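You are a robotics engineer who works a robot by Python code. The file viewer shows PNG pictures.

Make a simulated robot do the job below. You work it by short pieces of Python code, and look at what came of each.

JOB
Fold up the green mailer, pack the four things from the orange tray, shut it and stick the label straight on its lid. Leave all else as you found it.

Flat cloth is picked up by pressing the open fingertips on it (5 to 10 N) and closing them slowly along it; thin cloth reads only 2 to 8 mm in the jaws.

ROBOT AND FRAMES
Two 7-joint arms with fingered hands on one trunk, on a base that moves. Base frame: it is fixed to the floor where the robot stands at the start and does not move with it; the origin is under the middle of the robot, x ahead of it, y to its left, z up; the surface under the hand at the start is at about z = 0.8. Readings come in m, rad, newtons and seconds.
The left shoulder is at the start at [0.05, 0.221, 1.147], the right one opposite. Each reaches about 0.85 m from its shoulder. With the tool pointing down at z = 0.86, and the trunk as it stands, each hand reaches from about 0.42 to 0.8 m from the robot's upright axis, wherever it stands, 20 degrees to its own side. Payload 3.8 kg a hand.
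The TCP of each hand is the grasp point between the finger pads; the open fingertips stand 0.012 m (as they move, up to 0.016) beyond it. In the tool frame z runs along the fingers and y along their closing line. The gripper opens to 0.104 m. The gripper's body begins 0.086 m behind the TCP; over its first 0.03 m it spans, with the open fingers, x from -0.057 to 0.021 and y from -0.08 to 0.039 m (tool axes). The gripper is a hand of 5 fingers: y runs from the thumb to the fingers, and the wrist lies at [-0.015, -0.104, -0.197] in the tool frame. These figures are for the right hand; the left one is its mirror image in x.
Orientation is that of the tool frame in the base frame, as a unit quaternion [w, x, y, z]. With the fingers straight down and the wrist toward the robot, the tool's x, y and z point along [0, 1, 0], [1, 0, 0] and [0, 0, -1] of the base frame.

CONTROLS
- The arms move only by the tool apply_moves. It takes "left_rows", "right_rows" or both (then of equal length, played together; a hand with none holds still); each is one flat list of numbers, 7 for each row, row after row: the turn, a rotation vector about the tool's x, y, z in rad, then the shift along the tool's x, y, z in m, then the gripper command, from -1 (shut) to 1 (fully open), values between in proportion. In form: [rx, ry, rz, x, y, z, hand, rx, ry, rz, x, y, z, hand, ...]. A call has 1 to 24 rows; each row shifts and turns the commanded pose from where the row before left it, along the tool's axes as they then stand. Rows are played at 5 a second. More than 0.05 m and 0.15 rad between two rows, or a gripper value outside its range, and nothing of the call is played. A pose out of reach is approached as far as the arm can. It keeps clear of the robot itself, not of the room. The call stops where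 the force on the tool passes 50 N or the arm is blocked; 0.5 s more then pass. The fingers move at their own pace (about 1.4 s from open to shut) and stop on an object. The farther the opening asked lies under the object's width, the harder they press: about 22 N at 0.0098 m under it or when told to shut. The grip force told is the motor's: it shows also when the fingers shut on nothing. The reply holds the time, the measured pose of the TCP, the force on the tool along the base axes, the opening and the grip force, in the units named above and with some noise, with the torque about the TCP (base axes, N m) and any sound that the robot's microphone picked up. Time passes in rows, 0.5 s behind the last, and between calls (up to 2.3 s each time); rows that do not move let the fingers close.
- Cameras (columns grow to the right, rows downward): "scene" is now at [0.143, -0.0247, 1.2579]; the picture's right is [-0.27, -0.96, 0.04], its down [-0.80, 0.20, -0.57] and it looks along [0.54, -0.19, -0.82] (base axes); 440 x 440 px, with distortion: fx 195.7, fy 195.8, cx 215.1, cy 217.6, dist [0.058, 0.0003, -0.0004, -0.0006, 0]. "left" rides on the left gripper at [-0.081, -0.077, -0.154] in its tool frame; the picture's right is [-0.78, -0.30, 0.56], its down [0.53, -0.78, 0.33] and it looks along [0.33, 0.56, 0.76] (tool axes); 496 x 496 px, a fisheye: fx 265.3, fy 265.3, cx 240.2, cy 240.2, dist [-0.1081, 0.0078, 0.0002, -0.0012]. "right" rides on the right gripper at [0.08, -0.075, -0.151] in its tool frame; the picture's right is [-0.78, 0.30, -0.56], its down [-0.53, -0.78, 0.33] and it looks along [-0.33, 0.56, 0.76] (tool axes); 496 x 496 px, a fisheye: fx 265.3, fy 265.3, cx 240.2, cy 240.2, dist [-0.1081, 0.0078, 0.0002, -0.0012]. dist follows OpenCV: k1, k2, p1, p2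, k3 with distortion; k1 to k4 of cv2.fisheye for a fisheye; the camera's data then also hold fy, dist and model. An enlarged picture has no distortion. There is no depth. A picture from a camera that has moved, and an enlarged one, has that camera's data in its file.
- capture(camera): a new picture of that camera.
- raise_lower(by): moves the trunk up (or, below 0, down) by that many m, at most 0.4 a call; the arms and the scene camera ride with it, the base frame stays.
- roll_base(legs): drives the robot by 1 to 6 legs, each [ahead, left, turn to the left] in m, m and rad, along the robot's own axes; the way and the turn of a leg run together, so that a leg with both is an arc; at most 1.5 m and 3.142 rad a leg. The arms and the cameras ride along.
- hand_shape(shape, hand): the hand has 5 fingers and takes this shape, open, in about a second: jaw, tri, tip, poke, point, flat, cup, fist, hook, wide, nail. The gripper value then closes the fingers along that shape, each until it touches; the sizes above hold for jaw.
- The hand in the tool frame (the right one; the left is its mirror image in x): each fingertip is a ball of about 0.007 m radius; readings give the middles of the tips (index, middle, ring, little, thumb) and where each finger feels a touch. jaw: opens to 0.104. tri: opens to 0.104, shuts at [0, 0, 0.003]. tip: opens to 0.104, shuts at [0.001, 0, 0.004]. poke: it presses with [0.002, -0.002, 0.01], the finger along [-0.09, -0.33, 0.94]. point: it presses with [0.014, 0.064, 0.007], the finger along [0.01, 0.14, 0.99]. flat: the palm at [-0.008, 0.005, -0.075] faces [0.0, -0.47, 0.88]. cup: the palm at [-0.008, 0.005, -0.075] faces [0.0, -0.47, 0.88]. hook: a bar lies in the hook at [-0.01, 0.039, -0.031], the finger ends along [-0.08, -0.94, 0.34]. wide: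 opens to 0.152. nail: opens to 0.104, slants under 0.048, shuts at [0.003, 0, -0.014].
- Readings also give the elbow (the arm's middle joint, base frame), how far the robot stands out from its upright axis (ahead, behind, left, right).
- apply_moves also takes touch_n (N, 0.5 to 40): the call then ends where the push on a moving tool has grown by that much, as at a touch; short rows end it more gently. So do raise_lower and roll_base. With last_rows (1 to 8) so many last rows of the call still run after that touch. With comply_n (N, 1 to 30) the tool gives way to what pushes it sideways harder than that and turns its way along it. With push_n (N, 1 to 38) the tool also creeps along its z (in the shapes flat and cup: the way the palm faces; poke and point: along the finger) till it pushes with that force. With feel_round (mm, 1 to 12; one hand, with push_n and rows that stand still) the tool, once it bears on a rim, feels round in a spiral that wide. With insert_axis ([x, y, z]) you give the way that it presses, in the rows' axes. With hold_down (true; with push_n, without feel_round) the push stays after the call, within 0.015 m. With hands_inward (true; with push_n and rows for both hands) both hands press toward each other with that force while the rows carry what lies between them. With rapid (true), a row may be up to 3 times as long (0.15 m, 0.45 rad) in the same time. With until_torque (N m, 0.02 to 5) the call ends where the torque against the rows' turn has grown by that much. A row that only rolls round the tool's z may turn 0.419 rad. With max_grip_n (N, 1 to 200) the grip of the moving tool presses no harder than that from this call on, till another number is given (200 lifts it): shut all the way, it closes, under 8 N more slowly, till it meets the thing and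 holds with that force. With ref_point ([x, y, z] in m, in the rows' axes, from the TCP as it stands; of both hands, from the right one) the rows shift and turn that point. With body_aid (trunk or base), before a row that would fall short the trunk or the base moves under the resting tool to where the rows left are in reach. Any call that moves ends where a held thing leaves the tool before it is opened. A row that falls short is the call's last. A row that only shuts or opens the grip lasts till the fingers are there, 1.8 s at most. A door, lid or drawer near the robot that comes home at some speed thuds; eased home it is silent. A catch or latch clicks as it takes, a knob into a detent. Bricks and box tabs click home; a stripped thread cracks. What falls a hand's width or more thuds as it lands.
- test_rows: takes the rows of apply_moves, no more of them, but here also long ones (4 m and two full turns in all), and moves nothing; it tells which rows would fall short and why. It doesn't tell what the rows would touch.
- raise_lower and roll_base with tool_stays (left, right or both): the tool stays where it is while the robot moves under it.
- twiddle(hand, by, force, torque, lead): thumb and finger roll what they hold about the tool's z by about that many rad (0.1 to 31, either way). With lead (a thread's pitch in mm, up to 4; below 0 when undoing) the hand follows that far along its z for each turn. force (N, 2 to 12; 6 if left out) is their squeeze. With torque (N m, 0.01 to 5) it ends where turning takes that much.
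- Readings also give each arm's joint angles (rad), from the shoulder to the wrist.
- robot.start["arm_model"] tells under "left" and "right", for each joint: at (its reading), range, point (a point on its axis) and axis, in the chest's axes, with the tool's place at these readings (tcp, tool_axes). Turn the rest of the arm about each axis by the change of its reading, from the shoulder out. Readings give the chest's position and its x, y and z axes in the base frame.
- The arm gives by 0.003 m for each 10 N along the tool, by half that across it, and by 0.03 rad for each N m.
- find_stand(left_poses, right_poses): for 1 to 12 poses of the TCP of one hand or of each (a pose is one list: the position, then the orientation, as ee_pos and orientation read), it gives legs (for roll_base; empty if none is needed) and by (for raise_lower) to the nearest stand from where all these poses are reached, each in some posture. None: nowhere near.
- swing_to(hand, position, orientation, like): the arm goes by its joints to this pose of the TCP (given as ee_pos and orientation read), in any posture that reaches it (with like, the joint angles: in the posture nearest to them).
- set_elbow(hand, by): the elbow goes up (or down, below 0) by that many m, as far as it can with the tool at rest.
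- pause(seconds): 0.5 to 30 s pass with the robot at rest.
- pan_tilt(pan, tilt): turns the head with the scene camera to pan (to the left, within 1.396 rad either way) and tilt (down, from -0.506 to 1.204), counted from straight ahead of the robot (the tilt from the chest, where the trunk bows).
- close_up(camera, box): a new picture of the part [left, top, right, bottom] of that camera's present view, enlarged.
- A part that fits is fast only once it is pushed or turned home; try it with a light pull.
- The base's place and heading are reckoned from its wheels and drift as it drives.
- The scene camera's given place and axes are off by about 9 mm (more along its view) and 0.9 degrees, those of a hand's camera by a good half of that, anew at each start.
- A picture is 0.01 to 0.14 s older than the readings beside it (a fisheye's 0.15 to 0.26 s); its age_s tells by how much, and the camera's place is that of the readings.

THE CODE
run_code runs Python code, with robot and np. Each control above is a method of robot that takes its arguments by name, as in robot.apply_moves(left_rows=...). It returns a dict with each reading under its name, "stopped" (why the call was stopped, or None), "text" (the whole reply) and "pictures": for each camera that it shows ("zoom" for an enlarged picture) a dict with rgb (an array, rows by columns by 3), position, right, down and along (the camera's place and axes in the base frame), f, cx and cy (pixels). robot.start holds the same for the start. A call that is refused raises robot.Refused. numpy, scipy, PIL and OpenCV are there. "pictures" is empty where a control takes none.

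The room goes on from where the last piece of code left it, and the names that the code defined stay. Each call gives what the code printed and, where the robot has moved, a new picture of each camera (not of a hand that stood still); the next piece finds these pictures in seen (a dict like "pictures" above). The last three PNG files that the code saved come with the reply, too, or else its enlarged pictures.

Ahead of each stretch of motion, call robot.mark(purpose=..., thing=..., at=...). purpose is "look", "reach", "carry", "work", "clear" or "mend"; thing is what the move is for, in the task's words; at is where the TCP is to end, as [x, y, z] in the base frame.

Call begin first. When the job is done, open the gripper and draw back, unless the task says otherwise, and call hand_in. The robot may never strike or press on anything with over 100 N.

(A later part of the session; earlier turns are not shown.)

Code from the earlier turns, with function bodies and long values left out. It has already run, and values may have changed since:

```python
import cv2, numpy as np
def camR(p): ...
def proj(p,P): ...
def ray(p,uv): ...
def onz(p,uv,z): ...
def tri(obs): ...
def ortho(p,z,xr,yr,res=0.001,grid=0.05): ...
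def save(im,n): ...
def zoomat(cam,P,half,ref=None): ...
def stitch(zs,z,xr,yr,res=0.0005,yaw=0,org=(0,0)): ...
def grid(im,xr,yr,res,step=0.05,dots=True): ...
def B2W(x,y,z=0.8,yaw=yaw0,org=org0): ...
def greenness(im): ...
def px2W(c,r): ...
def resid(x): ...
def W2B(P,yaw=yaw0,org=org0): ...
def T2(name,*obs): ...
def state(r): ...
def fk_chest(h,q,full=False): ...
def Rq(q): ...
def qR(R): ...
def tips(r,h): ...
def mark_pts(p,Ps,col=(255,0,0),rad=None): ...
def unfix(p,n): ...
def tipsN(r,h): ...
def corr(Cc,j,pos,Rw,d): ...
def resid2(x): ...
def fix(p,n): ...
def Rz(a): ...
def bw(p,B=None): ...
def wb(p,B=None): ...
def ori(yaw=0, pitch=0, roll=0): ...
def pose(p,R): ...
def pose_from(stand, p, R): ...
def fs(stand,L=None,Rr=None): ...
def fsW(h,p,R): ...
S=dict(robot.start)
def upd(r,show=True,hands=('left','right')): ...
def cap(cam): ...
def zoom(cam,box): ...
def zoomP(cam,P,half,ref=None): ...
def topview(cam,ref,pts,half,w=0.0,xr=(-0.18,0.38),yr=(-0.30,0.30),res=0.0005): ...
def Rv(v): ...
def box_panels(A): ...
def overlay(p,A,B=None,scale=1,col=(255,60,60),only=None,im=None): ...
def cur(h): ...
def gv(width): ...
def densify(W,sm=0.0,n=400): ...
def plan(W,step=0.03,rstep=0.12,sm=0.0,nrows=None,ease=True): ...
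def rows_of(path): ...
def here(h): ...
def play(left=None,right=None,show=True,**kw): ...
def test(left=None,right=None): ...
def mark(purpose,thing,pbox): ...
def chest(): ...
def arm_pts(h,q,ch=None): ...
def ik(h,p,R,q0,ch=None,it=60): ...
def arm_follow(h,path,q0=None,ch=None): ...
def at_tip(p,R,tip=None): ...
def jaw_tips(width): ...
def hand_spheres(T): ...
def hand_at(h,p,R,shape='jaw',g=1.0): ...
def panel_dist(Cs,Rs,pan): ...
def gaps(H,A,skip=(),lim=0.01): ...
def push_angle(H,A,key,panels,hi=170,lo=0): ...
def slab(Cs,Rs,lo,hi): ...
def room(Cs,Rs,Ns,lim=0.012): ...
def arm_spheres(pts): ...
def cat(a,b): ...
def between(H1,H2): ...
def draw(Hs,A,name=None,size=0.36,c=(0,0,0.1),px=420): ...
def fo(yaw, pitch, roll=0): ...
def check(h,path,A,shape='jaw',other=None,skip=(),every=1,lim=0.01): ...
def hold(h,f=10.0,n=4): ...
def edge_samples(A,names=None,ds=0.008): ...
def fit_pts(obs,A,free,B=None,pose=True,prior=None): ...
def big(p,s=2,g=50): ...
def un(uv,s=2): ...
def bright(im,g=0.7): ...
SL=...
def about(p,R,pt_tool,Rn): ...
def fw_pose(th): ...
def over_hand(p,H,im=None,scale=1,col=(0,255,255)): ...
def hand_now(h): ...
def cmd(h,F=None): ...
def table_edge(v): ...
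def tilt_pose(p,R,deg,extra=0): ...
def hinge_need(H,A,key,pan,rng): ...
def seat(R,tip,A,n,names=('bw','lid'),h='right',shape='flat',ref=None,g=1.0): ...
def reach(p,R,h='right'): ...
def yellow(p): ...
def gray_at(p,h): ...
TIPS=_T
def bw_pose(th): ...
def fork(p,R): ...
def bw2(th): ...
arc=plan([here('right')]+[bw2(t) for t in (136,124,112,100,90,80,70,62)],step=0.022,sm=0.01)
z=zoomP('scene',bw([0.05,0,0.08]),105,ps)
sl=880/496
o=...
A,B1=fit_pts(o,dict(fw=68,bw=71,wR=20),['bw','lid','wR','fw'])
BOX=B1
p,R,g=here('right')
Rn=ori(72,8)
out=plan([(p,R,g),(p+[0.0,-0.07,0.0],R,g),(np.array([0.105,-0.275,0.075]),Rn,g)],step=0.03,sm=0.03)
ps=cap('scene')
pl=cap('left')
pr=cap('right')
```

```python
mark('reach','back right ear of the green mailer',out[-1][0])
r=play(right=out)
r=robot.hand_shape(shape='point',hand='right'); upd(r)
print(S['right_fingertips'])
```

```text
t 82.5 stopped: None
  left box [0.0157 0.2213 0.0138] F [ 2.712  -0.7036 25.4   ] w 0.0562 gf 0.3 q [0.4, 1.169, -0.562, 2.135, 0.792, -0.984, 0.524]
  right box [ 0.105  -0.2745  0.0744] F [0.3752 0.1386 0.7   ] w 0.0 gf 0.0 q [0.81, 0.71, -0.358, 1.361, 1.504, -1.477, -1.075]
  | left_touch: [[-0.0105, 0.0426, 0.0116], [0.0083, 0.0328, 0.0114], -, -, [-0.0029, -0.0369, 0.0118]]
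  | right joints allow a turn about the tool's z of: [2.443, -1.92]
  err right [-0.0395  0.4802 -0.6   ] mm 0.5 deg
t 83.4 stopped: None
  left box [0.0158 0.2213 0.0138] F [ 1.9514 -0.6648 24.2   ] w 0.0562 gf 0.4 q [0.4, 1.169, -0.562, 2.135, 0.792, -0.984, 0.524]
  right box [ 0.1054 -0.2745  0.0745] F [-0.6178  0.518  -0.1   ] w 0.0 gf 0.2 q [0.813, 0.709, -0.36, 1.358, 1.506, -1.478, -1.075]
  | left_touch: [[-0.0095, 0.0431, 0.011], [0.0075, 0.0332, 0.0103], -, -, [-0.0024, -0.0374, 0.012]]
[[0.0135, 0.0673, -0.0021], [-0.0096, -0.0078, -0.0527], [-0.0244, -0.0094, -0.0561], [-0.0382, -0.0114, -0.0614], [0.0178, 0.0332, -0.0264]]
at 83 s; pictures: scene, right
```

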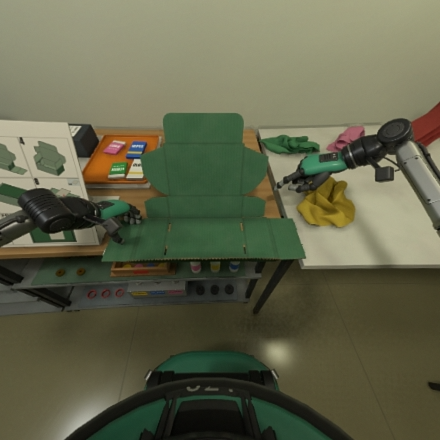

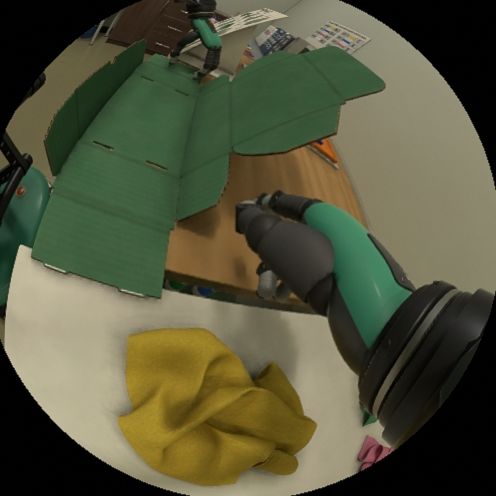

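```python
TIPS['point']=np.array(S['right_fingertips']); PT=TIPS['point'][0].copy()
pr=cap('right'); ps=cap('scene')
save(bright(overlay(pr,A,scale=2)),'a.png')
z=zoom('scene',[130,100,330,300]); save(overlay(z,A),'b.png')
def ear_pt(A,ear,th,h,r,off=0.009,s=None):
    a=dict(A); a[ear]=th; T=box_panels(a)[ear][1]; sx=1 if ear[1]=='b' else -1; sy=1 if ear[2]=='L' else -1
    return (T@[sx*(0.0755+h),sy*(0.1135+r),-off,1])[:3],a
def mir(v,h): return np.array(v)*([1,1,1] if h=='right' else [-1,1,1])
def clear_of(H,a,ear):
    B=box_panels(a); m=1;who=''
    for n,pan in B.items():
        d,X=panel_dist(H[0],H[1],pan)
        if n==ear: d=np.where(np.linalg.norm(H[0]-H[0][19],axis=1)<0.014,1,d+0.006)
        i=d.argmin()
        if d[i]<m: m=d[i]; who=n+':'+H[2][i]
    return m,who
H=hand_at('right',np.zeros(3),np.eye(3),'point'); print(H[0][17:23],H[2][17:23])
for th in (0,30,60,90,120,140,165):
    c,a=ear_pt(A,'ebR',th,0.04,0.056); res=[]
    for yaw in (45,60,75,90,105):
        for pit in (-30,-15,0,15,30):
            for ro in (-30,0,30):
                R=ori(yaw,pit,ro); p=c-R@PT; H=hand_at('right',p,R,'point'); m,who=clear_of(H,a,'ebR')
                if not room(*H,lim=0.008): res.append((round(m*1000,1),yaw,pit,ro,who))
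    res.sort(reverse=True); print(th,c.round(3),res[:7])
```

```text
[[ 0.0129  0.0673 -0.0108]
 [ 0.0132  0.0673 -0.0064]
 [ 0.0135  0.0673 -0.0021]
 [ 0.0138  0.0708  0.0019]
 [ 0.0141  0.0738  0.0064]
 [-0.011   0.028  -0.069 ]] ['index' 'index' 'index' 'index' 'index' 'middle']
0 [ 0.098 -0.17   0.033] [(np.float64(11.1), 60, -30, 30, 'ebR:index'), (np.float64(11.1), 45, -30, 30, 'ebR:index'), (np.float64(10.4), 75, -30, 30, 'ebR:index'), (np.float64(9.1), 105, 15, 30, 'ebR:index'), (np.float64(9.1), 75, -15, 30, 'ebR:index'), (np.float64(9.0), 90, -30, 30, 'ebR:index'), (np.float64(9.0), 60, -15, 30, 'ebR:index')]
30 [ 0.071 -0.166  0.044] [(np.float64(11.1), 45, -30, 30, 'ebR:index'), (np.float64(10.0), 75, 15, 30, 'ebR:index'), (np.float64(9.9), 45, -15, 30, 'ebR:index'), (np.float64(9.8), 90, 15, 30, 'ebR:index'), (np.float64(9.6), 60, -30, 30, 'ebR:index'), (np.float64(9.5), 60, 15, 30, 'ebR:index'), (np.float64(9.2), 60, 0, 30, 'ebR:index')]
60 [ 0.049 -0.148  0.053] [(np.float64(13.5), 45, 30, 30, 'ebR:index'), (np.float64(12.2), 45, 15, 30, 'ebR:index'), (np.float64(12.1), 60, 15, 30, 'ebR:index'), (np.float64(11.2), 75, 15, 30, 'ebR:index'), (np.float64(11.1), 45, 0, 30, 'ebR:index'), (np.float64(10.4), 105, 30, 0, 'ebR:index'), (np.float64(10.1), 45, -15, 30, 'ebR:index')]
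90 [ 0.038 -0.122  0.057] [(np.float64(16.5), 45, 30, 30, 'ebR:index'), (np.float64(14.1), 45, 15, 30, 'ebR:index'), (np.float64(14.0), 105, 30, -30, 'ebR:index'), (np.float64(13.2), 90, 30, 0, 'ebR:index'), (np.float64(13.2), 75, 30, 0, 'ebR:index'), (np.float64(12.7), 60, 30, 0, 'ebR:index'), (np.float64(12.6), 105, 30, 0, 'ebR:index')]
120 [ 0.041 -0.092  0.055] [(np.float64(17.7), 105, 30, -30, 'ebR:index'), (np.float64(17.3), 90, 30, -30, 'ebR:index'), (np.float64(16.3), 45, 30, 30, 'ebR:index'), (np.float64(16.2), 75, 30, -30, 'ebR:index'), (np.float64(15.8), 60, 30, 0, 'ebR:index'), (np.float64(15.8), 45, 30, 0, 'ebR:index'), (np.float64(15.3), 105, 15, -30, 'ebR:index')]
140 [ 0.051 -0.076  0.052] [(np.float64(18.8), 90, 30, -30, 'ebR:index'), (np.float64(18.6), 75, 30, -30, 'ebR:index'), (np.float64(17.7), 60, 30, -30, 'ebR:index'), (np.float64(17.0), 45, 30, 0, 'ebR:index'), (np.float64(16.8), 90, 15, -30, 'ebR:index'), (np.float64(16.3), 60, 30, 0, 'ebR:index'), (np.float64(16.0), 75, 15, -30, 'ebR:index')]
165 [ 0.07  -0.061  0.044] [(np.float64(12.2), 90, 15, -30, 'bw:index'), (np.float64(12.1), 105, -15, -30, 'bw:index'), (np.float64(12.0), 60, 30, 0, 'bw:index'), (np.float64(11.8), 90, 0, -30, 'bw:index'), (np.float64(11.7), 105, -30, -30, 'bw:index'), (np.float64(11.5), 90, -15, -30, 'bw:index'), (np.float64(11.4), 90, 30, -30, 'wR:little')]
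at 83 s; pictures: a.png, b.png
```

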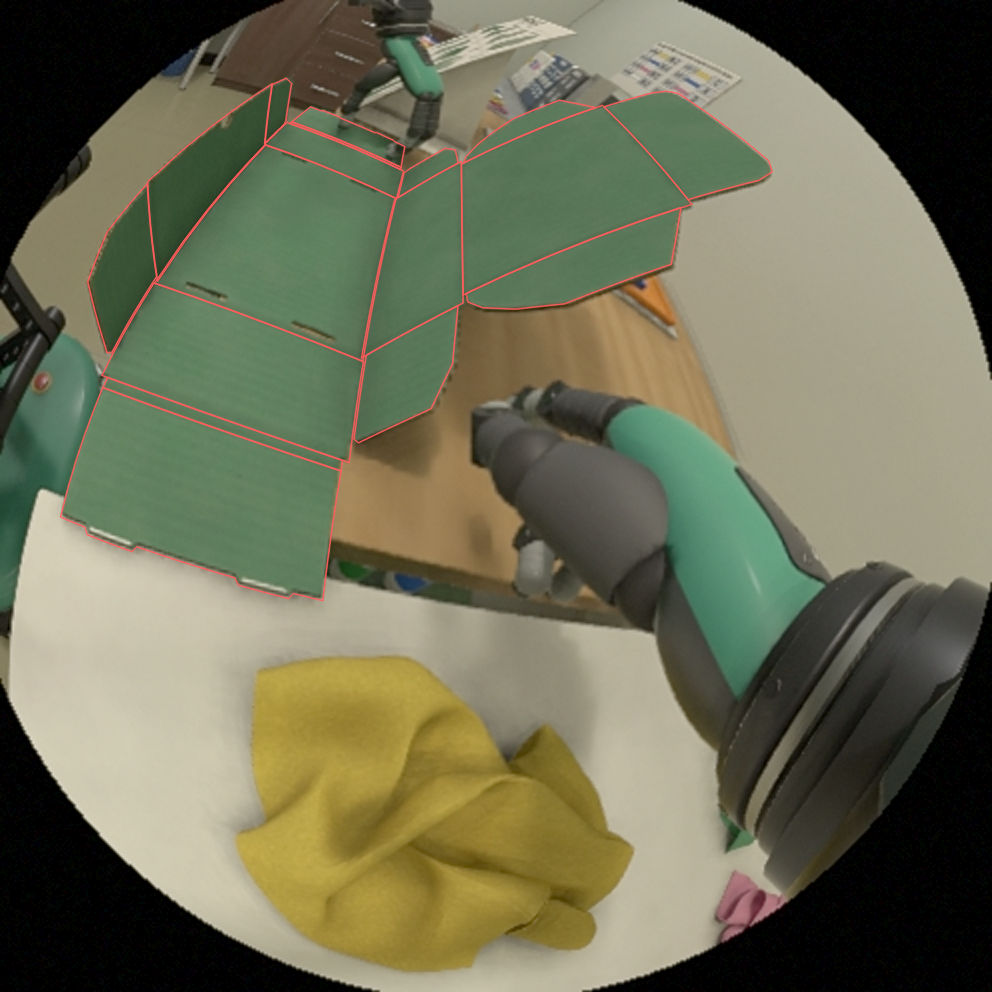

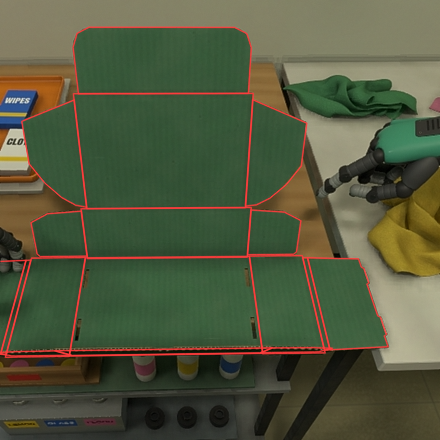

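```python
def ear_way(h,A,ear,ths,oris,hh=0.04,r=0.056):
    W=[];As=[]
    for th,o in zip(ths,oris):
        c,a=ear_pt(A,ear,th,hh,r); R=ori(*o); W.append((c-R@mir(PT,h),R,1.0)); As.append(a)
    return W,As
def interp_o(ths,keys):
    k=np.array([x[0] for x in keys],float); v=np.array([x[1:] for x in keys],float)
    return [tuple(np.interp(t,k,v[:,j]) for j in range(3)) for t in ths]
ths=[0,15,30,45,60,75,90,105,120,135,150,160,168]
for keys in ([(0,72,8,0),(168,72,8,0)],[(0,74,8,15),(90,72,22,5),(168,72,22,-5)],[(0,80,10,10),(90,75,20,0),(168,70,20,0)]):
    W,As=ear_way('right',A,'ebR',ths,interp_o(ths,keys),hh=0.036)
    print(keys)
    for th,w,a in zip(ths,W,As):
        H=hand_at('right',w[0],w[1],'point'); m,who=clear_of(H,a,'ebR'); print('  ',th,w[0].round(3),round(m*1000,1),who,gaps(H,a,lim=0.015),room(*H), round(reach(w[0],w[1]),3))
```

```text
[(0, 72, 8, 0), (168, 72, 8, 0)]
   0 [ 0.088 -0.237  0.018] -2.6 ebR:index ['ebR:index -8.6'] [] 0.507
   15 [ 0.075 -0.237  0.024] -1.8 ebR:index ['ebR:index -7.8'] [] 0.493
   30 [ 0.061 -0.233  0.029] 0.2 ebR:index ['ebR:index -5.8'] [] 0.478
   45 [ 0.049 -0.226  0.033] 2.3 ebR:index ['ebR:index -3.7'] [] 0.464
   60 [ 0.04  -0.216  0.037] 3.9 ebR:index ['ebR:index -2.1'] [] 0.451
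   75 [ 0.033 -0.203  0.04 ] 5.6 ebR:index ['ebR:index -2.7'] [] 0.441
   90 [ 0.029 -0.189  0.042] 7.2 ebR:index ['ebR:index -3.4'] [] 0.434
   105 [ 0.029 -0.174  0.042] 8.6 ebR:index ['ebR:index -3.8'] [] 0.431
   120 [ 0.032 -0.16   0.04 ] 9.8 ebR:index ['ebR:index -4.0'] [] 0.433
   135 [ 0.039 -0.147  0.038] 10.6 ebR:index ['wR:palm 12.9', 'ebR:index -3.8'] [] 0.439
   150 [ 0.049 -0.136  0.034] 4.3 wR:little ['wR:little 4.3', 'ebR:index -3.3'] [] 0.448
   160 [ 0.056 -0.131  0.031] -2.5 wR:little ['wR:little -2.5', 'ebR:index -2.9'] [] 0.456
   168 [ 0.063 -0.128  0.028] -8.7 wR:little ['bw:index 9.8', 'wR:little -8.7', 'ebR:index -2.4'] [] 0.463
[(0, 74, 8, 15), (90, 72, 22, 5), (168, 72, 22, -5)]
   0 [ 0.09  -0.236  0.015] 1.9 ebR:index ['ebR:index -4.1'] [] 0.565
   15 [ 0.076 -0.236  0.018] 3.4 ebR:index ['ebR:index -2.6'] [] 0.547
   30 [ 0.063 -0.232  0.021] 4.6 ebR:index ['ebR:index -1.4'] [] 0.528
   45 [ 0.051 -0.224  0.023] 6.0 ebR:index ['ebR:index -1.7'] [] 0.509
   60 [ 0.041 -0.212  0.025] 7.7 ebR:index ['ebR:index -2.7'] [] 0.492
   75 [ 0.034 -0.199  0.025] 9.6 ebR:index ['ebR:index -3.6'] [] 0.478
   90 [ 0.03  -0.184  0.025] 11.5 ebR:index ['ebR:index -4.2'] [] 0.467
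   105 [ 0.03  -0.169  0.025] 12.6 ebR:index ['ebR:index -4.5'] [] 0.457
   120 [ 0.034 -0.155  0.024] 13.5 ebR:index ['ebR:index -4.4'] [] 0.451
   135 [ 0.04  -0.142  0.022] 14.0 ebR:index ['ebR:index -4.2'] [] 0.449
   150 [ 0.05  -0.132  0.019] 9.7 wR:palm ['wR:palm 9.7', 'ebR:index -3.6'] [] 0.451
   160 [ 0.058 -0.127  0.016] 2.8 wR:palm ['wR:palm 2.8', 'ebR:index -3.1'] [] 0.455
   168 [ 0.064 -0.124  0.014] -3.0 wR:palm ['bw:index 9.7', 'wR:palm -3.0', 'ebR:index -2.7'] [] 0.458
[(0, 80, 10, 10), (90, 75, 20, 0), (168, 70, 20, 0)]
   0 [ 0.098 -0.236  0.014] 0.4 ebR:index ['ebR:index -5.6'] [] 0.57
   15 [ 0.083 -0.236  0.017] 2.1 ebR:index ['ebR:index -3.9'] [] 0.55
   30 [ 0.069 -0.232  0.021] 3.4 ebR:index ['ebR:index -2.6'] [] 0.529
   45 [ 0.056 -0.224  0.024] 4.9 ebR:index ['ebR:index -1.7'] [] 0.508
   60 [ 0.046 -0.213  0.027] 6.6 ebR:index ['ebR:index -2.6'] [] 0.489
   75 [ 0.038 -0.2    0.028] 8.6 ebR:index ['ebR:index -3.4'] [] 0.472
   90 [ 0.033 -0.185  0.028] 10.6 ebR:index ['ebR:index -4.1'] [] 0.458
   105 [ 0.032 -0.171  0.028] 12.0 ebR:index ['ebR:index -4.4'] [] 0.451
   120 [ 0.035 -0.156  0.027] 13.0 ebR:index ['ebR:index -4.4'] [] 0.448
   135 [ 0.04  -0.143  0.024] 13.4 ebR:index ['ebR:index -4.1'] [] 0.449
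   150 [ 0.049 -0.133  0.02 ] 6.4 wR:palm ['wR:palm 6.4', 'ebR:index -3.5'] [] 0.454
   160 [ 0.056 -0.127  0.017] -1.2 wR:palm ['wR:palm -1.2', 'ebR:index -3.0'] [] 0.46
   168 [ 0.062 -0.124  0.015] -7.5 wR:palm ['bw:index 9.8', 'wR:palm -7.5', 'ebR:index -2.5'] [] 0.465
at 83 s; pictures: none, as the robot has not moved
```

```python
for keys in ([(0,76,10,8),(90,64,16,2),(168,52,20,0)],[(0,76,10,10),(90,62,18,5),(168,48,24,5)],[(0,76,10,8),(90,66,20,-5),(168,58,25,-12)]):
    W,As=ear_way('right',A,'ebR',ths,interp_o(ths,keys),hh=0.036,r=0.057)
    print(keys)
    for th,w,a in zip(ths,W,As):
        H=hand_at('right',w[0],w[1],'point'); m,who=clear_of(H,a,'ebR'); print('  ',th,w[0].round(3),round(m*1000,1),who,gaps(H,a,lim=0.02),room(*H), round(reach(w[0],w[1]),3))
    path=plan([here('right')]+W,step=0.012,rstep=0.1); test(right=path)
    fl=arm_follow('right',path); print(fl[-1][0].round(2),max(f[1] for f in fl))
```

```text
[(0, 76, 10, 8), (90, 64, 16, 2), (168, 52, 20, 0)]
   0 [ 0.093 -0.237  0.014] -0.6 ebR:index ['ebR:index -6.6'] [] 0.55
   15 [ 0.077 -0.237  0.019] 1.1 ebR:index ['ebR:index -4.9'] [] 0.527
   30 [ 0.061 -0.233  0.023] 2.8 ebR:index ['ebR:index -3.2'] [] 0.503
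   45 [ 0.047 -0.225  0.027] 4.3 ebR:index ['ebR:index -1.7'] [] 0.479
   60 [ 0.035 -0.214  0.03 ] 5.9 ebR:index ['ebR:index -2.1'] [] 0.456
   75 [ 0.025 -0.2    0.032] 7.8 ebR:index ['ebR:index -3.0'] [] 0.436
   90 [ 0.02  -0.185  0.032] 9.6 ebR:index ['ebR:index -3.7'] [] 0.419
   105 [ 0.017 -0.169  0.032] 11.3 ebR:index ['ebR:index -4.2'] [] 0.407
   120 [ 0.018 -0.153  0.03 ] 12.7 ebR:index ['ebR:index -4.5'] [] 0.399
   135 [ 0.023 -0.139  0.026] 13.7 ebR:index ['ebR:index -4.5'] [] 0.396
   150 [ 0.03  -0.127  0.021] 14.2 ebR:index ['ebR:index -4.2'] [] 0.396
   160 [ 0.037 -0.121  0.018] 14.1 ebR:index ['bw:index 16.2', 'ebR:index -3.9'] [] 0.399
   168 [ 0.043 -0.117  0.015] 8.8 bw:index ['bw:index 8.8', 'ebR:index -3.6'] [] 0.402
TEST 22 rows: every row is in reach
right fingertips at the last pose, as now bent (base frame): [[0.435, -0.206, 0.84], [0.372, -0.273, 0.862], [0.377, -0.287, 0.864], [0.383, -0.3, 0.868], [0.398, -0.224, 0.851]]
[ 0.29  0.61 -0.35  1.93  1.09 -0.91 -0.53] 0.00017253435120023153
[(0, 76, 10, 10), (90, 62, 18, 5), (168, 48, 24, 5)]
   0 [ 0.093 -0.237  0.014] 0.2 ebR:index ['ebR:index -5.8'] [] 0.557
   15 [ 0.076 -0.237  0.018] 1.9 ebR:index ['ebR:index -4.1'] [] 0.534
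   30 [ 0.06  -0.232  0.022] 3.5 ebR:index ['ebR:index -2.5'] [] 0.509
   45 [ 0.046 -0.224  0.025] 5.0 ebR:index ['ebR:index -1.3'] [] 0.485
   60 [ 0.033 -0.213  0.028] 6.8 ebR:index ['ebR:index -2.2'] [] 0.462
   75 [ 0.024 -0.199  0.029] 8.6 ebR:index ['ebR:index -3.1'] [] 0.441
   90 [ 0.018 -0.183  0.029] 10.5 ebR:index ['ebR:index -3.8'] [] 0.424
   105 [ 0.015 -0.167  0.028] 12.2 ebR:index ['ebR:index -4.3'] [] 0.411
   120 [ 0.016 -0.151  0.026] 13.6 ebR:index ['ebR:index -4.6'] [] 0.404
   135 [ 0.02  -0.136  0.022] 14.4 ebR:index ['ebR:index -4.6'] [] 0.4
   150 [ 0.028 -0.124  0.017] 14.6 ebR:index ['ebR:index -4.3'] [] 0.401
   160 [ 0.034 -0.117  0.013] 14.4 ebR:index ['bw:index 16.3', 'ebR:index -3.9'] [] 0.404
   168 [ 0.04  -0.113  0.009] 8.8 bw:index ['bw:index 8.8', 'ebR:index -3.6'] [] 0.407
TEST 23 rows: every row is in reach
right fingertips at the last pose, as now bent (base frame): [[0.435, -0.206, 0.84], [0.37, -0.273, 0.853], [0.373, -0.287, 0.854], [0.378, -0.3, 0.857], [0.397, -0.224, 0.849]]
[ 0.23  0.58 -0.31  1.91  1.17 -0.85 -0.56] 0.00011048063626133406
[(0, 76, 10, 8), (90, 66, 20, -5), (168, 58, 25, -12)]
   0 [ 0.093 -0.237  0.014] -0.6 ebR:index ['ebR:index -6.6'] [] 0.55
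   15 [ 0.077 -0.237  0.018] 0.7 ebR:index ['ebR:index -5.3'] [] 0.525
   30 [ 0.062 -0.233  0.022] 2.2 ebR:index ['ebR:index -3.8'] [] 0.499
   45 [ 0.048 -0.225  0.025] 3.7 ebR:index ['ebR:index -2.3'] [] 0.473
   60 [ 0.037 -0.214  0.028] 5.5 ebR:index ['ebR:index -2.1'] [] 0.448
   75 [ 0.028 -0.2    0.029] 7.6 ebR:index ['ebR:index -3.0'] [] 0.426
   90 [ 0.023 -0.185  0.03 ] 9.9 ebR:index ['ebR:index -3.7'] [] 0.408
   105 [ 0.021 -0.169  0.029] 12.0 ebR:index ['ebR:index -4.3'] [] 0.396
   120 [ 0.023 -0.154  0.027] 13.9 ebR:index ['ebR:index -4.6'] [] 0.388
   135 [ 0.028 -0.14   0.023] 15.3 ebR:index ['ebR:index -4.6'] [] 0.386
   150 [ 0.037 -0.128  0.019] 16.2 ebR:index ['ebR:index -4.4'] [] 0.388
   160 [ 0.043 -0.122  0.015] 16.0 bw:index ['bw:index 16.0', 'ebR:index -4.1'] [] 0.391
   168 [ 0.049 -0.119  0.012] 8.6 bw:index ['bw:index 8.6', 'efR:cam 16.9', 'ebR:index -3.8'] [] 0.394
TEST 22 rows: every row is in reach
right fingertips at the last pose, as now bent (base frame): [[0.435, -0.206, 0.84], [0.37, -0.272, 0.857], [0.374, -0.286, 0.861], [0.38, -0.298, 0.868], [0.397, -0.224, 0.846]]
[ 0.19  0.58 -0.31  1.97  1.05 -0.77 -0.74] 0.00019752347384899982
at 83 s; pictures: scene
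```

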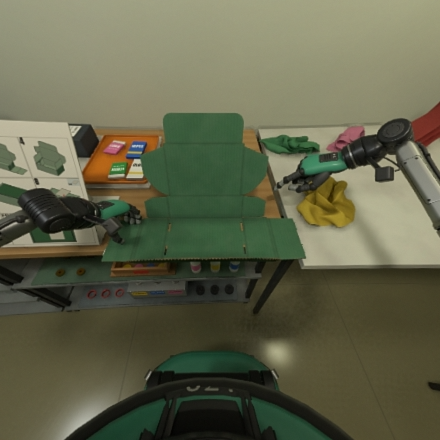

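```python
keys=[(-16,75,10,7),(0,76,10,9),(90,63,17,3),(168,51,21,2)]
ths=[-16,0,15,30,45,60,75,90,105,120,135,150,160,166]
W,As=ear_way('right',A,'ebR',ths,interp_o(ths,keys),hh=0.036,r=0.056)
ent=plan([here('right'),W[0]],step=0.02); check('right',ent,A,'point',lim=0.012)
path=plan([here('right')]+W,step=0.016,rstep=0.1,sm=0.012); print(len(path))
mark('work','back right ear of the green mailer',W[-1][0])
r=play(right=path)
ps=cap('scene'); pr=cap('right'); pl=cap('left')
a=dict(A,ebR=166)
save(bright(overlay(pr,a,scale=2)),'a.png'); z=zoom('scene',[130,100,330,300]); save(overlay(z,a),'b.png'); save(bright(overlay(pl,a,scale=2)),'c.png')
```

```text
0 [ 0.105 -0.274  0.075] [] []  [ 0.81  0.71 -0.36  1.36  1.51 -1.48 -1.08] 
1 [ 0.105 -0.269  0.066] [] []  [ 0.81  0.69 -0.37  1.34  1.51 -1.48 -1.09] 
2 [ 0.106 -0.259  0.05 ] ['ebR:index 11.2'] []  [ 0.82  0.66 -0.39  1.28  1.51 -1.48 -1.11] 
3 [ 0.106 -0.248  0.033] ['ebR:index 6.9'] []  [ 0.83  0.62 -0.41  1.23  1.51 -1.48 -1.14] 
4 [ 0.106 -0.237  0.017] ['ebR:index 5.9'] []  [ 0.84  0.58 -0.43  1.16  1.51 -1.48 -1.18] 
5 [ 0.106 -0.232  0.009] ['ebR:index 6.2'] []  [ 0.85  0.56 -0.44  1.12  1.51 -1.48 -1.19] 
19
t 87.5 stopped: None
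  left box [0.0157 0.2213 0.0138] F [ 1.6904 -1.4009 24.3   ] w 0.0562 gf 0.6 q [0.4, 1.169, -0.562, 2.135, 0.792, -0.986, 0.524]
  right box [ 0.0409 -0.1197  0.014 ] F [ 0.1488 -0.6913  0.7   ] w 0.0 gf 0.0 q [0.272, 0.595, -0.325, 1.916, 1.143, -0.913, -0.564]
  | left_touch: [[-0.0095, 0.0432, 0.0107], [0.008, 0.0331, 0.0108], -, -, [-0.0037, -0.0373, 0.0118]]
  | right_touch: [[0.0107, 0.0718, 0.0038], -, -, -, -]
  | right joints allow a turn about the tool's z of: [1.745, -2.967]
  err right [ 0.306  -1.8726  0.1038] mm 0.2 deg
at 88 s; pictures: scene, right, a.png, b.png, c.png
```

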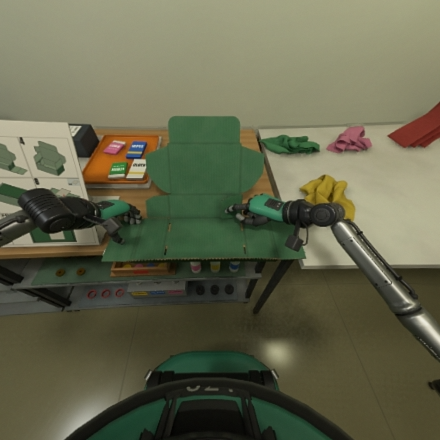

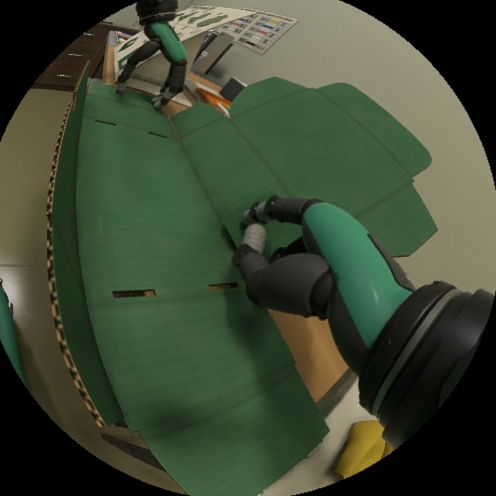

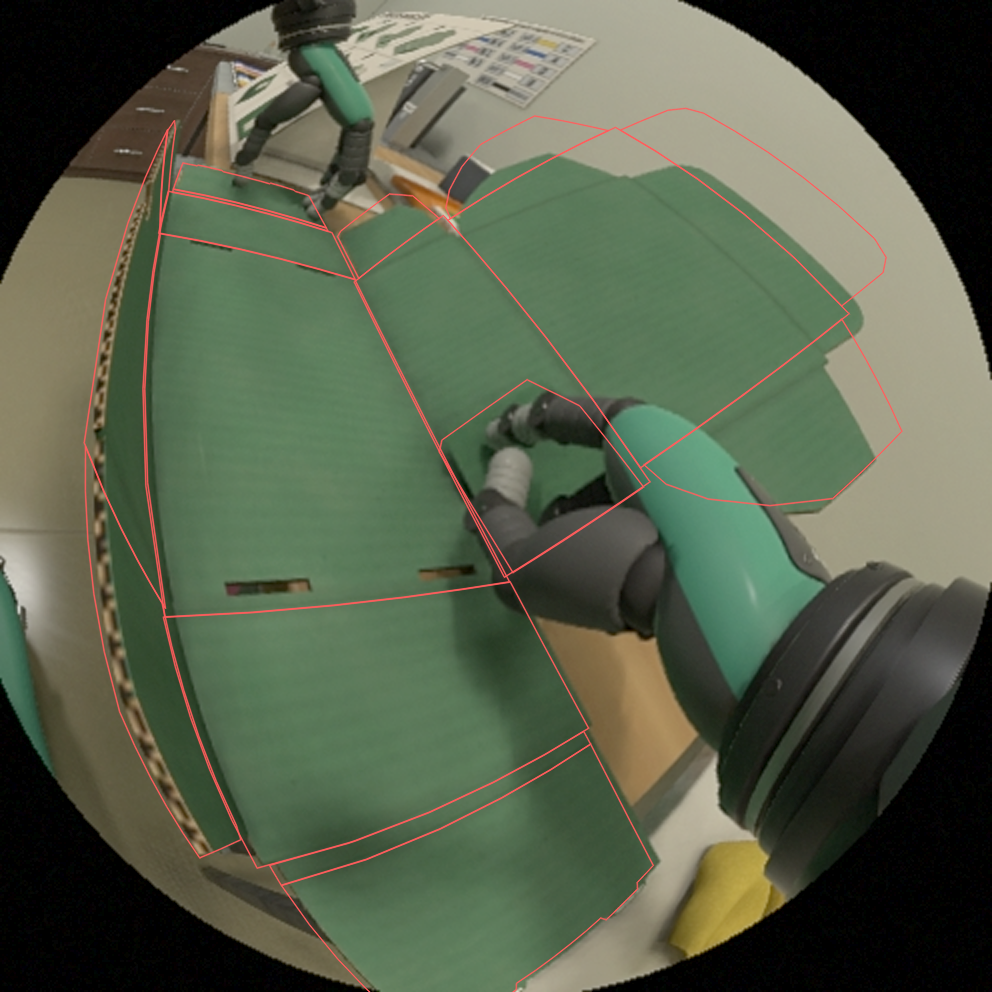

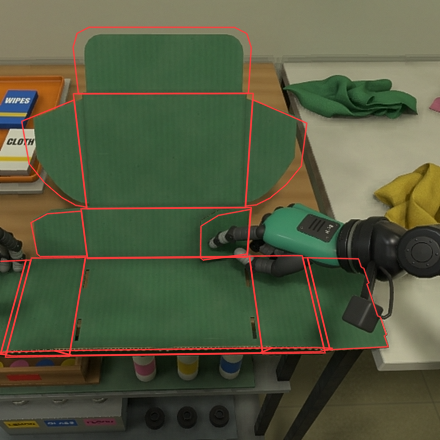

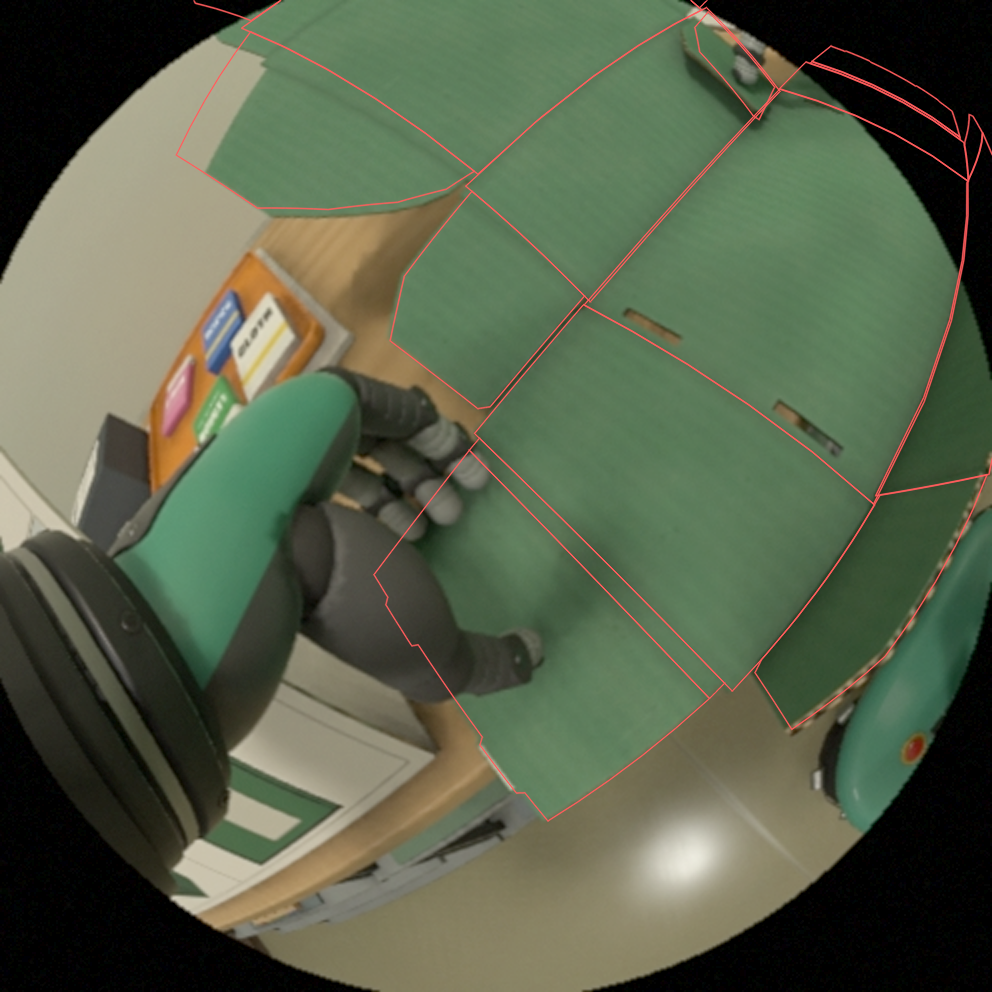

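```python
zr=zoom('right',[190,150,330,290]); zl=zoom('left',[310,0,410,100]); zs=zoom('scene',[205,185,275,255])
for bwv in (56,58,60,62):
    pass
a=dict(A,bw=58,ebR=158)
save(bright(overlay(zr,a,only=['bw','ebR','base'])),'a.png'); save(bright(overlay(zl,a,only=['bw','ebR','base'])),'b.png'); save(bright(overlay(pr,a,scale=2)),'c.png')
print(tips(S,'right'), wb(tips(S,'right')))
```

```text
[[ 0.4308 -0.2078  0.8395]
 [ 0.3699 -0.2759  0.8649]
 [ 0.3739 -0.2909  0.8685]
 [ 0.3793 -0.3022  0.8713]
 [ 0.3944 -0.2294  0.8506]] [[ 0.0668 -0.0632  0.0395]
 [ 0.0333 -0.1482  0.0649]
 [ 0.0422 -0.161   0.0685]
 [ 0.0511 -0.1696  0.0713]
 [ 0.0401 -0.0961  0.0506]]
at 88 s; pictures: a.png, b.png, c.png
```

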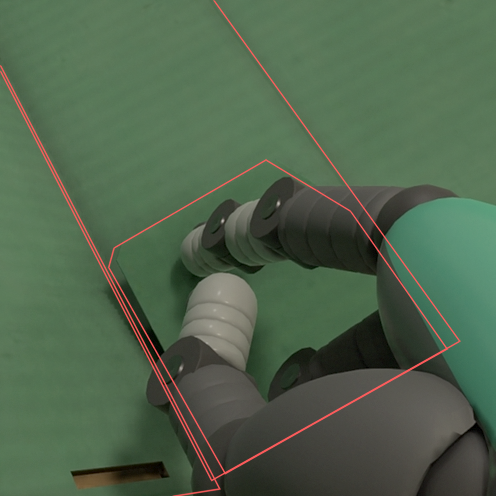

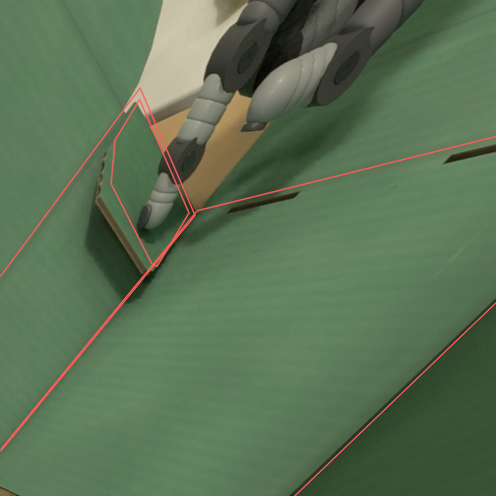

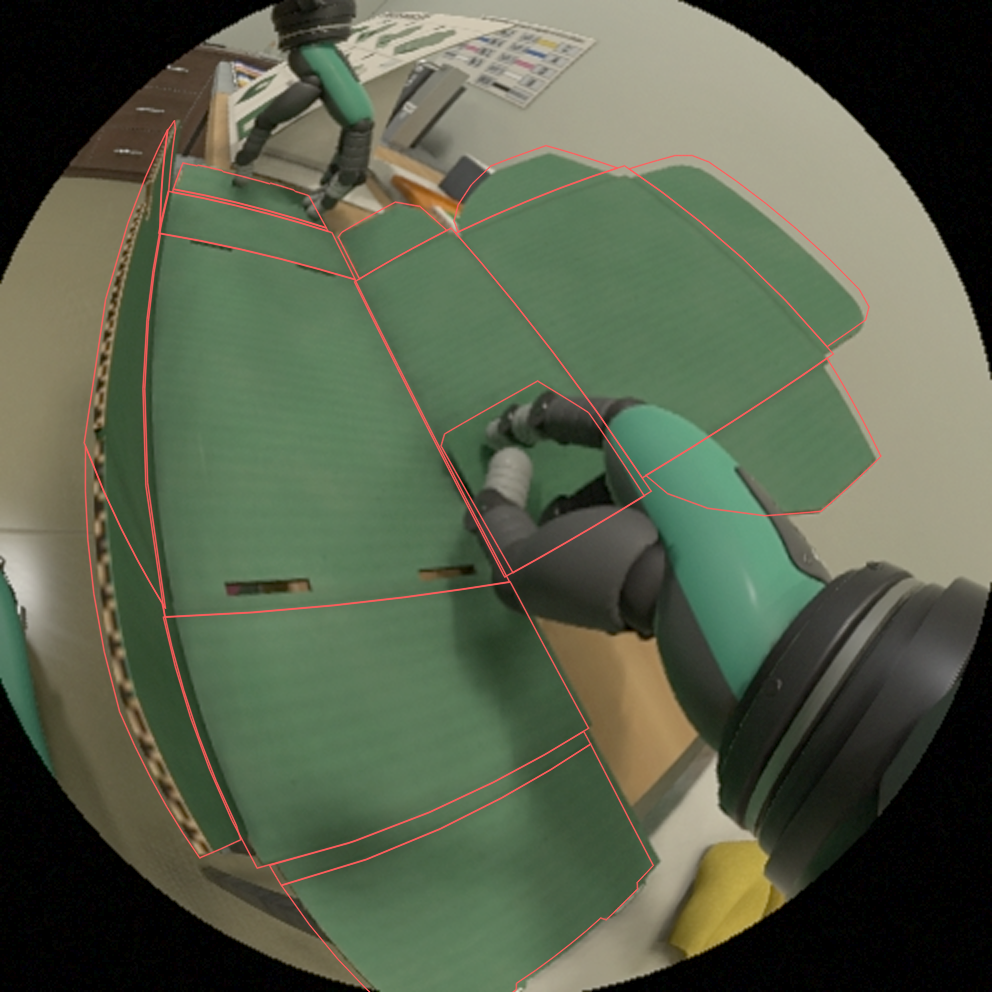

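```python
obs=[(zl,(147,277),'ebR',(0.0835,-0.183)),(zl,(96,201),'ebR',(0.1322,-0.183)),(pr,un((875,459)),'wR',(0.2652,-0.1715)),(pr,un((549,154)),'wL',(0.2652,0.1715)),(pr,un((624,176)),'lid',(0.2965,0.1058)),(pr,un((824,360)),'lid',(0.2965,-0.1058))]
a,_=fit_pts(obs,dict(A,bw=57,ebR=160),['bw','ebR','lid','wR'],pose=False)
ths=[-16,0,15,30,45,60,75,90,105,120,135,150,160,168]
A2=dict(A,bw=64,ebR=78)
for keys in ([(-16,92,10,-5),(0,92,10,-5),(90,95,20,0),(168,105,20,0)],[(-16,100,12,-8),(0,100,12,-8),(90,100,18,-5),(168,100,18,0)],[(-16,85,10,-15),(0,85,10,-15),(90,85,18,-5),(168,90,18,10)]):
    W,As=ear_way('right',A2,'efR',ths,interp_o(ths,keys),hh=0.03,r=0.056)
    print(keys)
    for th,w,a in zip(ths,W,As):
        H=hand_at('right',w[0],w[1],'point'); m,who=clear_of(H,a,'efR'); print('  ',th,w[0].round(3),round(m*1000,1),who,gaps(H,a,lim=0.015),room(*H), round(reach(w[0],w[1]),3))
    path=plan([here('right')]+W,step=0.02,rstep=0.1); test(right=path)
    fl=arm_follow('right',path); print(fl[-1][0].round(2),max(f[1] for f in fl))
```

```text
fit [] {'bw': 56.7, 'ebR': 163.3, 'lid': -3.8, 'wR': 15.8} res mm [5.4 0.8 0.4 1.6 0.7 3.4]
[(-16, 92, 10, -5), (0, 92, 10, -5), (90, 95, 20, 0), (168, 105, 20, 0)]
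   -16 [-0.092 -0.231  0.005] -2.5 efR:index ['efR:index -8.5'] [] 0.38
   0 [-0.078 -0.235  0.011] -2.6 efR:index ['efR:index -8.6'] [] 0.391
   15 [-0.064 -0.235  0.015] -2.7 efR:index ['efR:index -8.7'] [] 0.408
   30 [-0.051 -0.23   0.018] -0.1 efR:index ['efR:index -6.1'] [] 0.424
   45 [-0.038 -0.222  0.021] 2.6 efR:index ['efR:index -3.4'] [] 0.438
   60 [-0.028 -0.211  0.023] 5.1 efR:index ['efR:index -2.6'] [] 0.45
   75 [-0.02  -0.198  0.024] 7.7 efR:index ['efR:index -3.5'] [] 0.46
   90 [-0.016 -0.183  0.023] 10.3 efR:index ['efR:index -4.1'] [] 0.466
   105 [-0.014 -0.167  0.023] 12.1 efR:index ['efR:index -4.4'] [] 0.47
   120 [-0.016 -0.152  0.022] 13.5 efR:index ['efR:index -4.4'] [] 0.471
   135 [-0.02  -0.138  0.019] 13.7 ebR:little ['efR:index -4.1', 'ebR:little 13.7'] [] 0.47
   150 [-0.028 -0.127  0.015] 13.4 ebR:little ['efR:index -3.6', 'ebR:little 13.4'] [] 0.468
   160 [-0.034 -0.121  0.012] 14.5 ebR:little ['efR:index -3.2', 'ebR:little 14.5'] [] 0.466
   168 [-0.04  -0.117  0.009] 9.6 fw:index ['fw:index 9.6', 'efR:index -2.7'] [] 0.464
TEST 19 rows: every row is in reach
right fingertips at the last pose, as now bent (base frame): [[0.304, -0.159, 0.832], [0.32, -0.248, 0.86], [0.335, -0.254, 0.865], [0.346, -0.256, 0.868], [0.297, -0.2, 0.845]]
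[ 0.54  0.62 -0.49  1.65  1.7  -1.51 -1.35] 0.00010737815103737545
[(-16, 100, 12, -8), (0, 100, 12, -8), (90, 100, 18, -5), (168, 100, 18, 0)]
   -16 [-0.083 -0.228  0.004] -2.4 efR:index ['efR:index -8.4'] [] 0.4
   0 [-0.069 -0.232  0.009] -2.6 efR:index ['efR:index -8.6'] [] 0.411
   15 [-0.056 -0.232  0.014] -2.7 efR:index ['efR:index -8.7'] [] 0.424
   30 [-0.043 -0.228  0.018] 0.5 efR:index ['efR:index -5.5'] [] 0.436
   45 [-0.031 -0.22   0.022] 3.1 efR:index ['efR:index -2.9'] [] 0.447
   60 [-0.021 -0.21   0.025] 5.4 efR:index ['efR:index -2.5'] [] 0.455
   75 [-0.014 -0.197  0.026] 7.7 efR:index ['efR:index -3.4'] [] 0.46
   90 [-0.011 -0.182  0.026] 9.9 efR:index ['efR:index -4.0'] [] 0.463
   105 [-0.011 -0.167  0.026] 11.5 efR:index ['efR:index -4.3'] [] 0.463
   120 [-0.014 -0.153  0.025] 12.8 efR:index ['efR:index -4.3'] [] 0.461
   135 [-0.021 -0.14   0.022] 13.7 efR:index ['efR:index -4.0'] [] 0.457
   150 [-0.03  -0.129  0.018] 14.0 efR:index ['efR:index -3.4'] [] 0.451
   160 [-0.038 -0.124  0.014] 13.9 efR:index ['efR:index -2.9'] [] 0.447
   168 [-0.045 -0.12   0.011] 9.9 fw:index ['fw:index 9.9', 'efR:index -2.4'] [] 0.443
TEST 19 rows: every row is in reach
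right fingertips at the last pose, as now bent (base frame): [[0.304, -0.159, 0.832], [0.312, -0.248, 0.864], [0.326, -0.255, 0.868], [0.338, -0.258, 0.872], [0.293, -0.199, 0.847]]
[ 0.48  0.67 -0.46  1.75  1.66 -1.43 -1.26] 0.00011710166140194403
[(-16, 85, 10, -15), (0, 85, 10, -15), (90, 85, 18, -5), (168, 90, 18, 10)]
   -16 [-0.101 -0.233  0.008] -2.8 efR:index ['efR:index -8.8'] [] 0.333
   0 [-0.087 -0.237  0.013] -0.8 efR:index ['efR:index -6.8'] [] 0.342
   15 [-0.073 -0.237  0.017] 1.4 efR:index ['efR:index -4.6'] [] 0.359
   30 [-0.06  -0.233  0.021] 2.8 efR:index ['efR:index -3.2'] [] 0.373
   45 [-0.048 -0.225  0.024] 4.2 efR:index ['efR:index -2.2'] [] 0.387
   60 [-0.038 -0.214  0.026] 5.9 efR:index ['efR:index -3.0'] [] 0.398
   75 [-0.031 -0.201  0.027] 7.9 efR:index ['efR:index -3.7'] [] 0.406
   90 [-0.027 -0.186  0.026] 9.9 efR:index ['efR:index -4.0'] [] 0.413
   105 [-0.026 -0.171  0.026] 11.4 efR:index ['efR:index -4.1'] [] 0.422
   120 [-0.028 -0.156  0.024] 12.9 efR:index ['efR:index -4.0'] [] 0.429
   135 [-0.034 -0.143  0.02 ] 14.2 efR:index ['efR:index -3.7'] [] 0.434
   150 [-0.043 -0.132  0.016] 15.1 efR:index ['efR:index -3.2'] [] 0.438
   160 [-0.05  -0.126  0.012] 14.0 fw:thumb ['fw:thumb 14.0', 'efR:index -2.7'] [] 0.441
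   168 [-0.056 -0.123  0.009] 7.2 fw:thumb ['fw:thumb 7.2', 'efR:index -2.3'] [] 0.442
TEST 20 rows: every row is in reach
right fingertips at the last pose, as now bent (base frame): [[0.304, -0.159, 0.833], [0.306, -0.25, 0.859], [0.319, -0.259, 0.861], [0.331, -0.264, 0.863], [0.291, -0.198, 0.847]]
[ 0.48  0.72 -0.5   1.76  1.72 -1.38 -1.09] 0.0001621280261833239
at 88 s; pictures: scene
```

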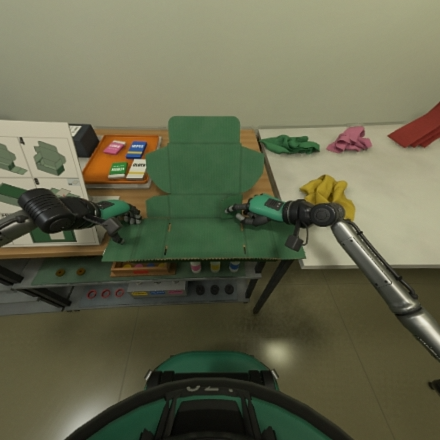

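```python
A2=dict(A,bw=64,ebR=78,wR=15)
keysF=[(-16,82,12,-12),(0,82,12,-12),(90,86,18,-4),(168,92,18,5)]
WF,AsF=ear_way('right',A2,'efR',ths,interp_o(ths,keysF),hh=0.03,r=0.056)
def tipw(c,o,h='right'): R=ori(*o); return (np.array(c)-R@mir(PT,h),R,1.0)
Wb=[here('right'),tipw(ear_pt(A2,'ebR',135,0.036,0.058)[0],(56,20,1)),tipw(ear_pt(A2,'ebR',100,0.036,0.06)[0],(62,18,-1)),tipw((0.022,-0.145,0.06),(67,17,-4)),tipw((-0.055,-0.205,0.05),(76,14,-9)),tipw((-0.108,-0.212,0.035),(81,12,-11)),WF[0]]
path=plan(Wb,step=0.026,rstep=0.1,sm=0.02); check('right',path,A2,'point',lim=0.012); test(right=path)
```

```text
0 [ 0.041 -0.12   0.014] ['ebR:middle -7.9'] []  [ 0.27  0.6  -0.32  1.92  1.14 -0.91 -0.56] 
1 [ 0.034 -0.128  0.02 ] ['ebR:middle -1.7'] []  [ 0.26  0.63 -0.3   1.94  1.19 -0.94 -0.6 ] 
2 [ 0.024 -0.147  0.029] ['ebR:thumb 5.9'] []  [ 0.26  0.69 -0.27  1.96  1.29 -0.99 -0.67] 
3 [ 0.02  -0.17   0.034] ['ebR:index 1.1'] []  [ 0.26  0.74 -0.23  1.94  1.39 -1.04 -0.76] 
4 [ 0.014 -0.193  0.037] ['ebR:index -6.5'] []  [ 0.23  0.79 -0.18  1.94  1.47 -1.08 -0.86] 
5 [ 0.004 -0.214  0.039] [] []  [ 0.18  0.83 -0.12  1.94  1.53 -1.1  -0.95] 
6 [-0.013 -0.23   0.037] [] []  [ 0.09  0.88 -0.05  1.97  1.59 -1.11 -1.03] 
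7 [-0.031 -0.247  0.036] [] []  [-0.01  0.91  0.04  2.    1.64 -1.12 -1.1 ] 
8 [-0.048 -0.263  0.035] [] []  [-0.12  0.93  0.14  2.03  1.68 -1.14 -1.18] 
9 [-0.069 -0.273  0.031] [] []  [-0.23  0.93  0.23  2.07  1.7  -1.16 -1.26] 
10 [-0.091 -0.277  0.025] [] []  [-0.35  0.91  0.32  2.12  1.7  -1.18 -1.32] 
11 [-0.105 -0.266  0.017] [] []  [-0.39  0.89  0.31  2.16  1.67 -1.17 -1.34] 
12 [-0.104 -0.244  0.009] ['efR:index 6.7'] []  [-0.37  0.89  0.23  2.18  1.62 -1.11 -1.31] 
13 [-0.104 -0.232  0.005] ['efR:index 6.9'] []  [-0.35  0.89  0.19  2.19  1.59 -1.09 -1.29] 
TEST 13 rows: every row is in reach
right fingertips at the last pose, as now bent (base frame): [[0.23, -0.244, 0.817], [0.202, -0.322, 0.86], [0.211, -0.333, 0.868], [0.22, -0.339, 0.875], [0.204, -0.274, 0.834]]
at 88 s; pictures: scene
```

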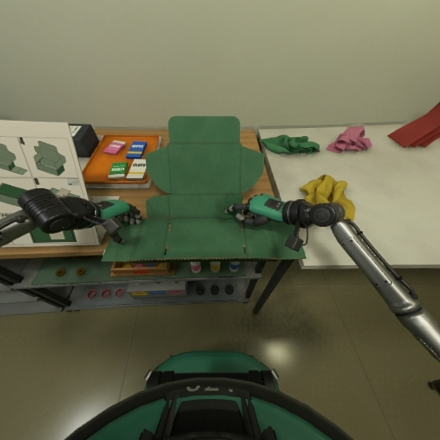

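```python
mark('reach','front right ear of the green mailer',Wb[-1][0])
r=play(right=path)
ps=cap('scene'); pr=cap('right'); pl=cap('left')
a=A2
save(bright(overlay(pr,a,scale=2)),'a.png'); z=zoom('scene',[130,100,330,300]); save(overlay(z,a),'b.png'); zl=zoom('left',[310,0,430,120]); save(bright(overlay(zl,a)),'c.png')
```

```text
t 90.7 stopped: None
  left box [0.0157 0.2213 0.0138] F [ 1.3479  0.3915 25.4   ] w 0.0562 gf 0.6 q [0.4, 1.169, -0.56, 2.135, 0.794, -0.986, 0.524]
  right box [-0.1056 -0.2315  0.0042] F [ 0.1142 -0.5975 -0.4   ] w 0.0 gf 0.1 q [-0.342, 0.88, 0.185, 2.201, 1.567, -1.1, -1.276]
  | left_touch: [[-0.0099, 0.0431, 0.0105], [0.0076, 0.033, 0.0108], -, -, [-0.0021, -0.0371, 0.0112]]
  | right joints allow a turn about the tool's z of: [1.222, -2.793]
  err right [-1.5733  0.8335 -0.4155] mm 0.5 deg
at 91 s; pictures: scene, right, a.png, b.png, c.png
```

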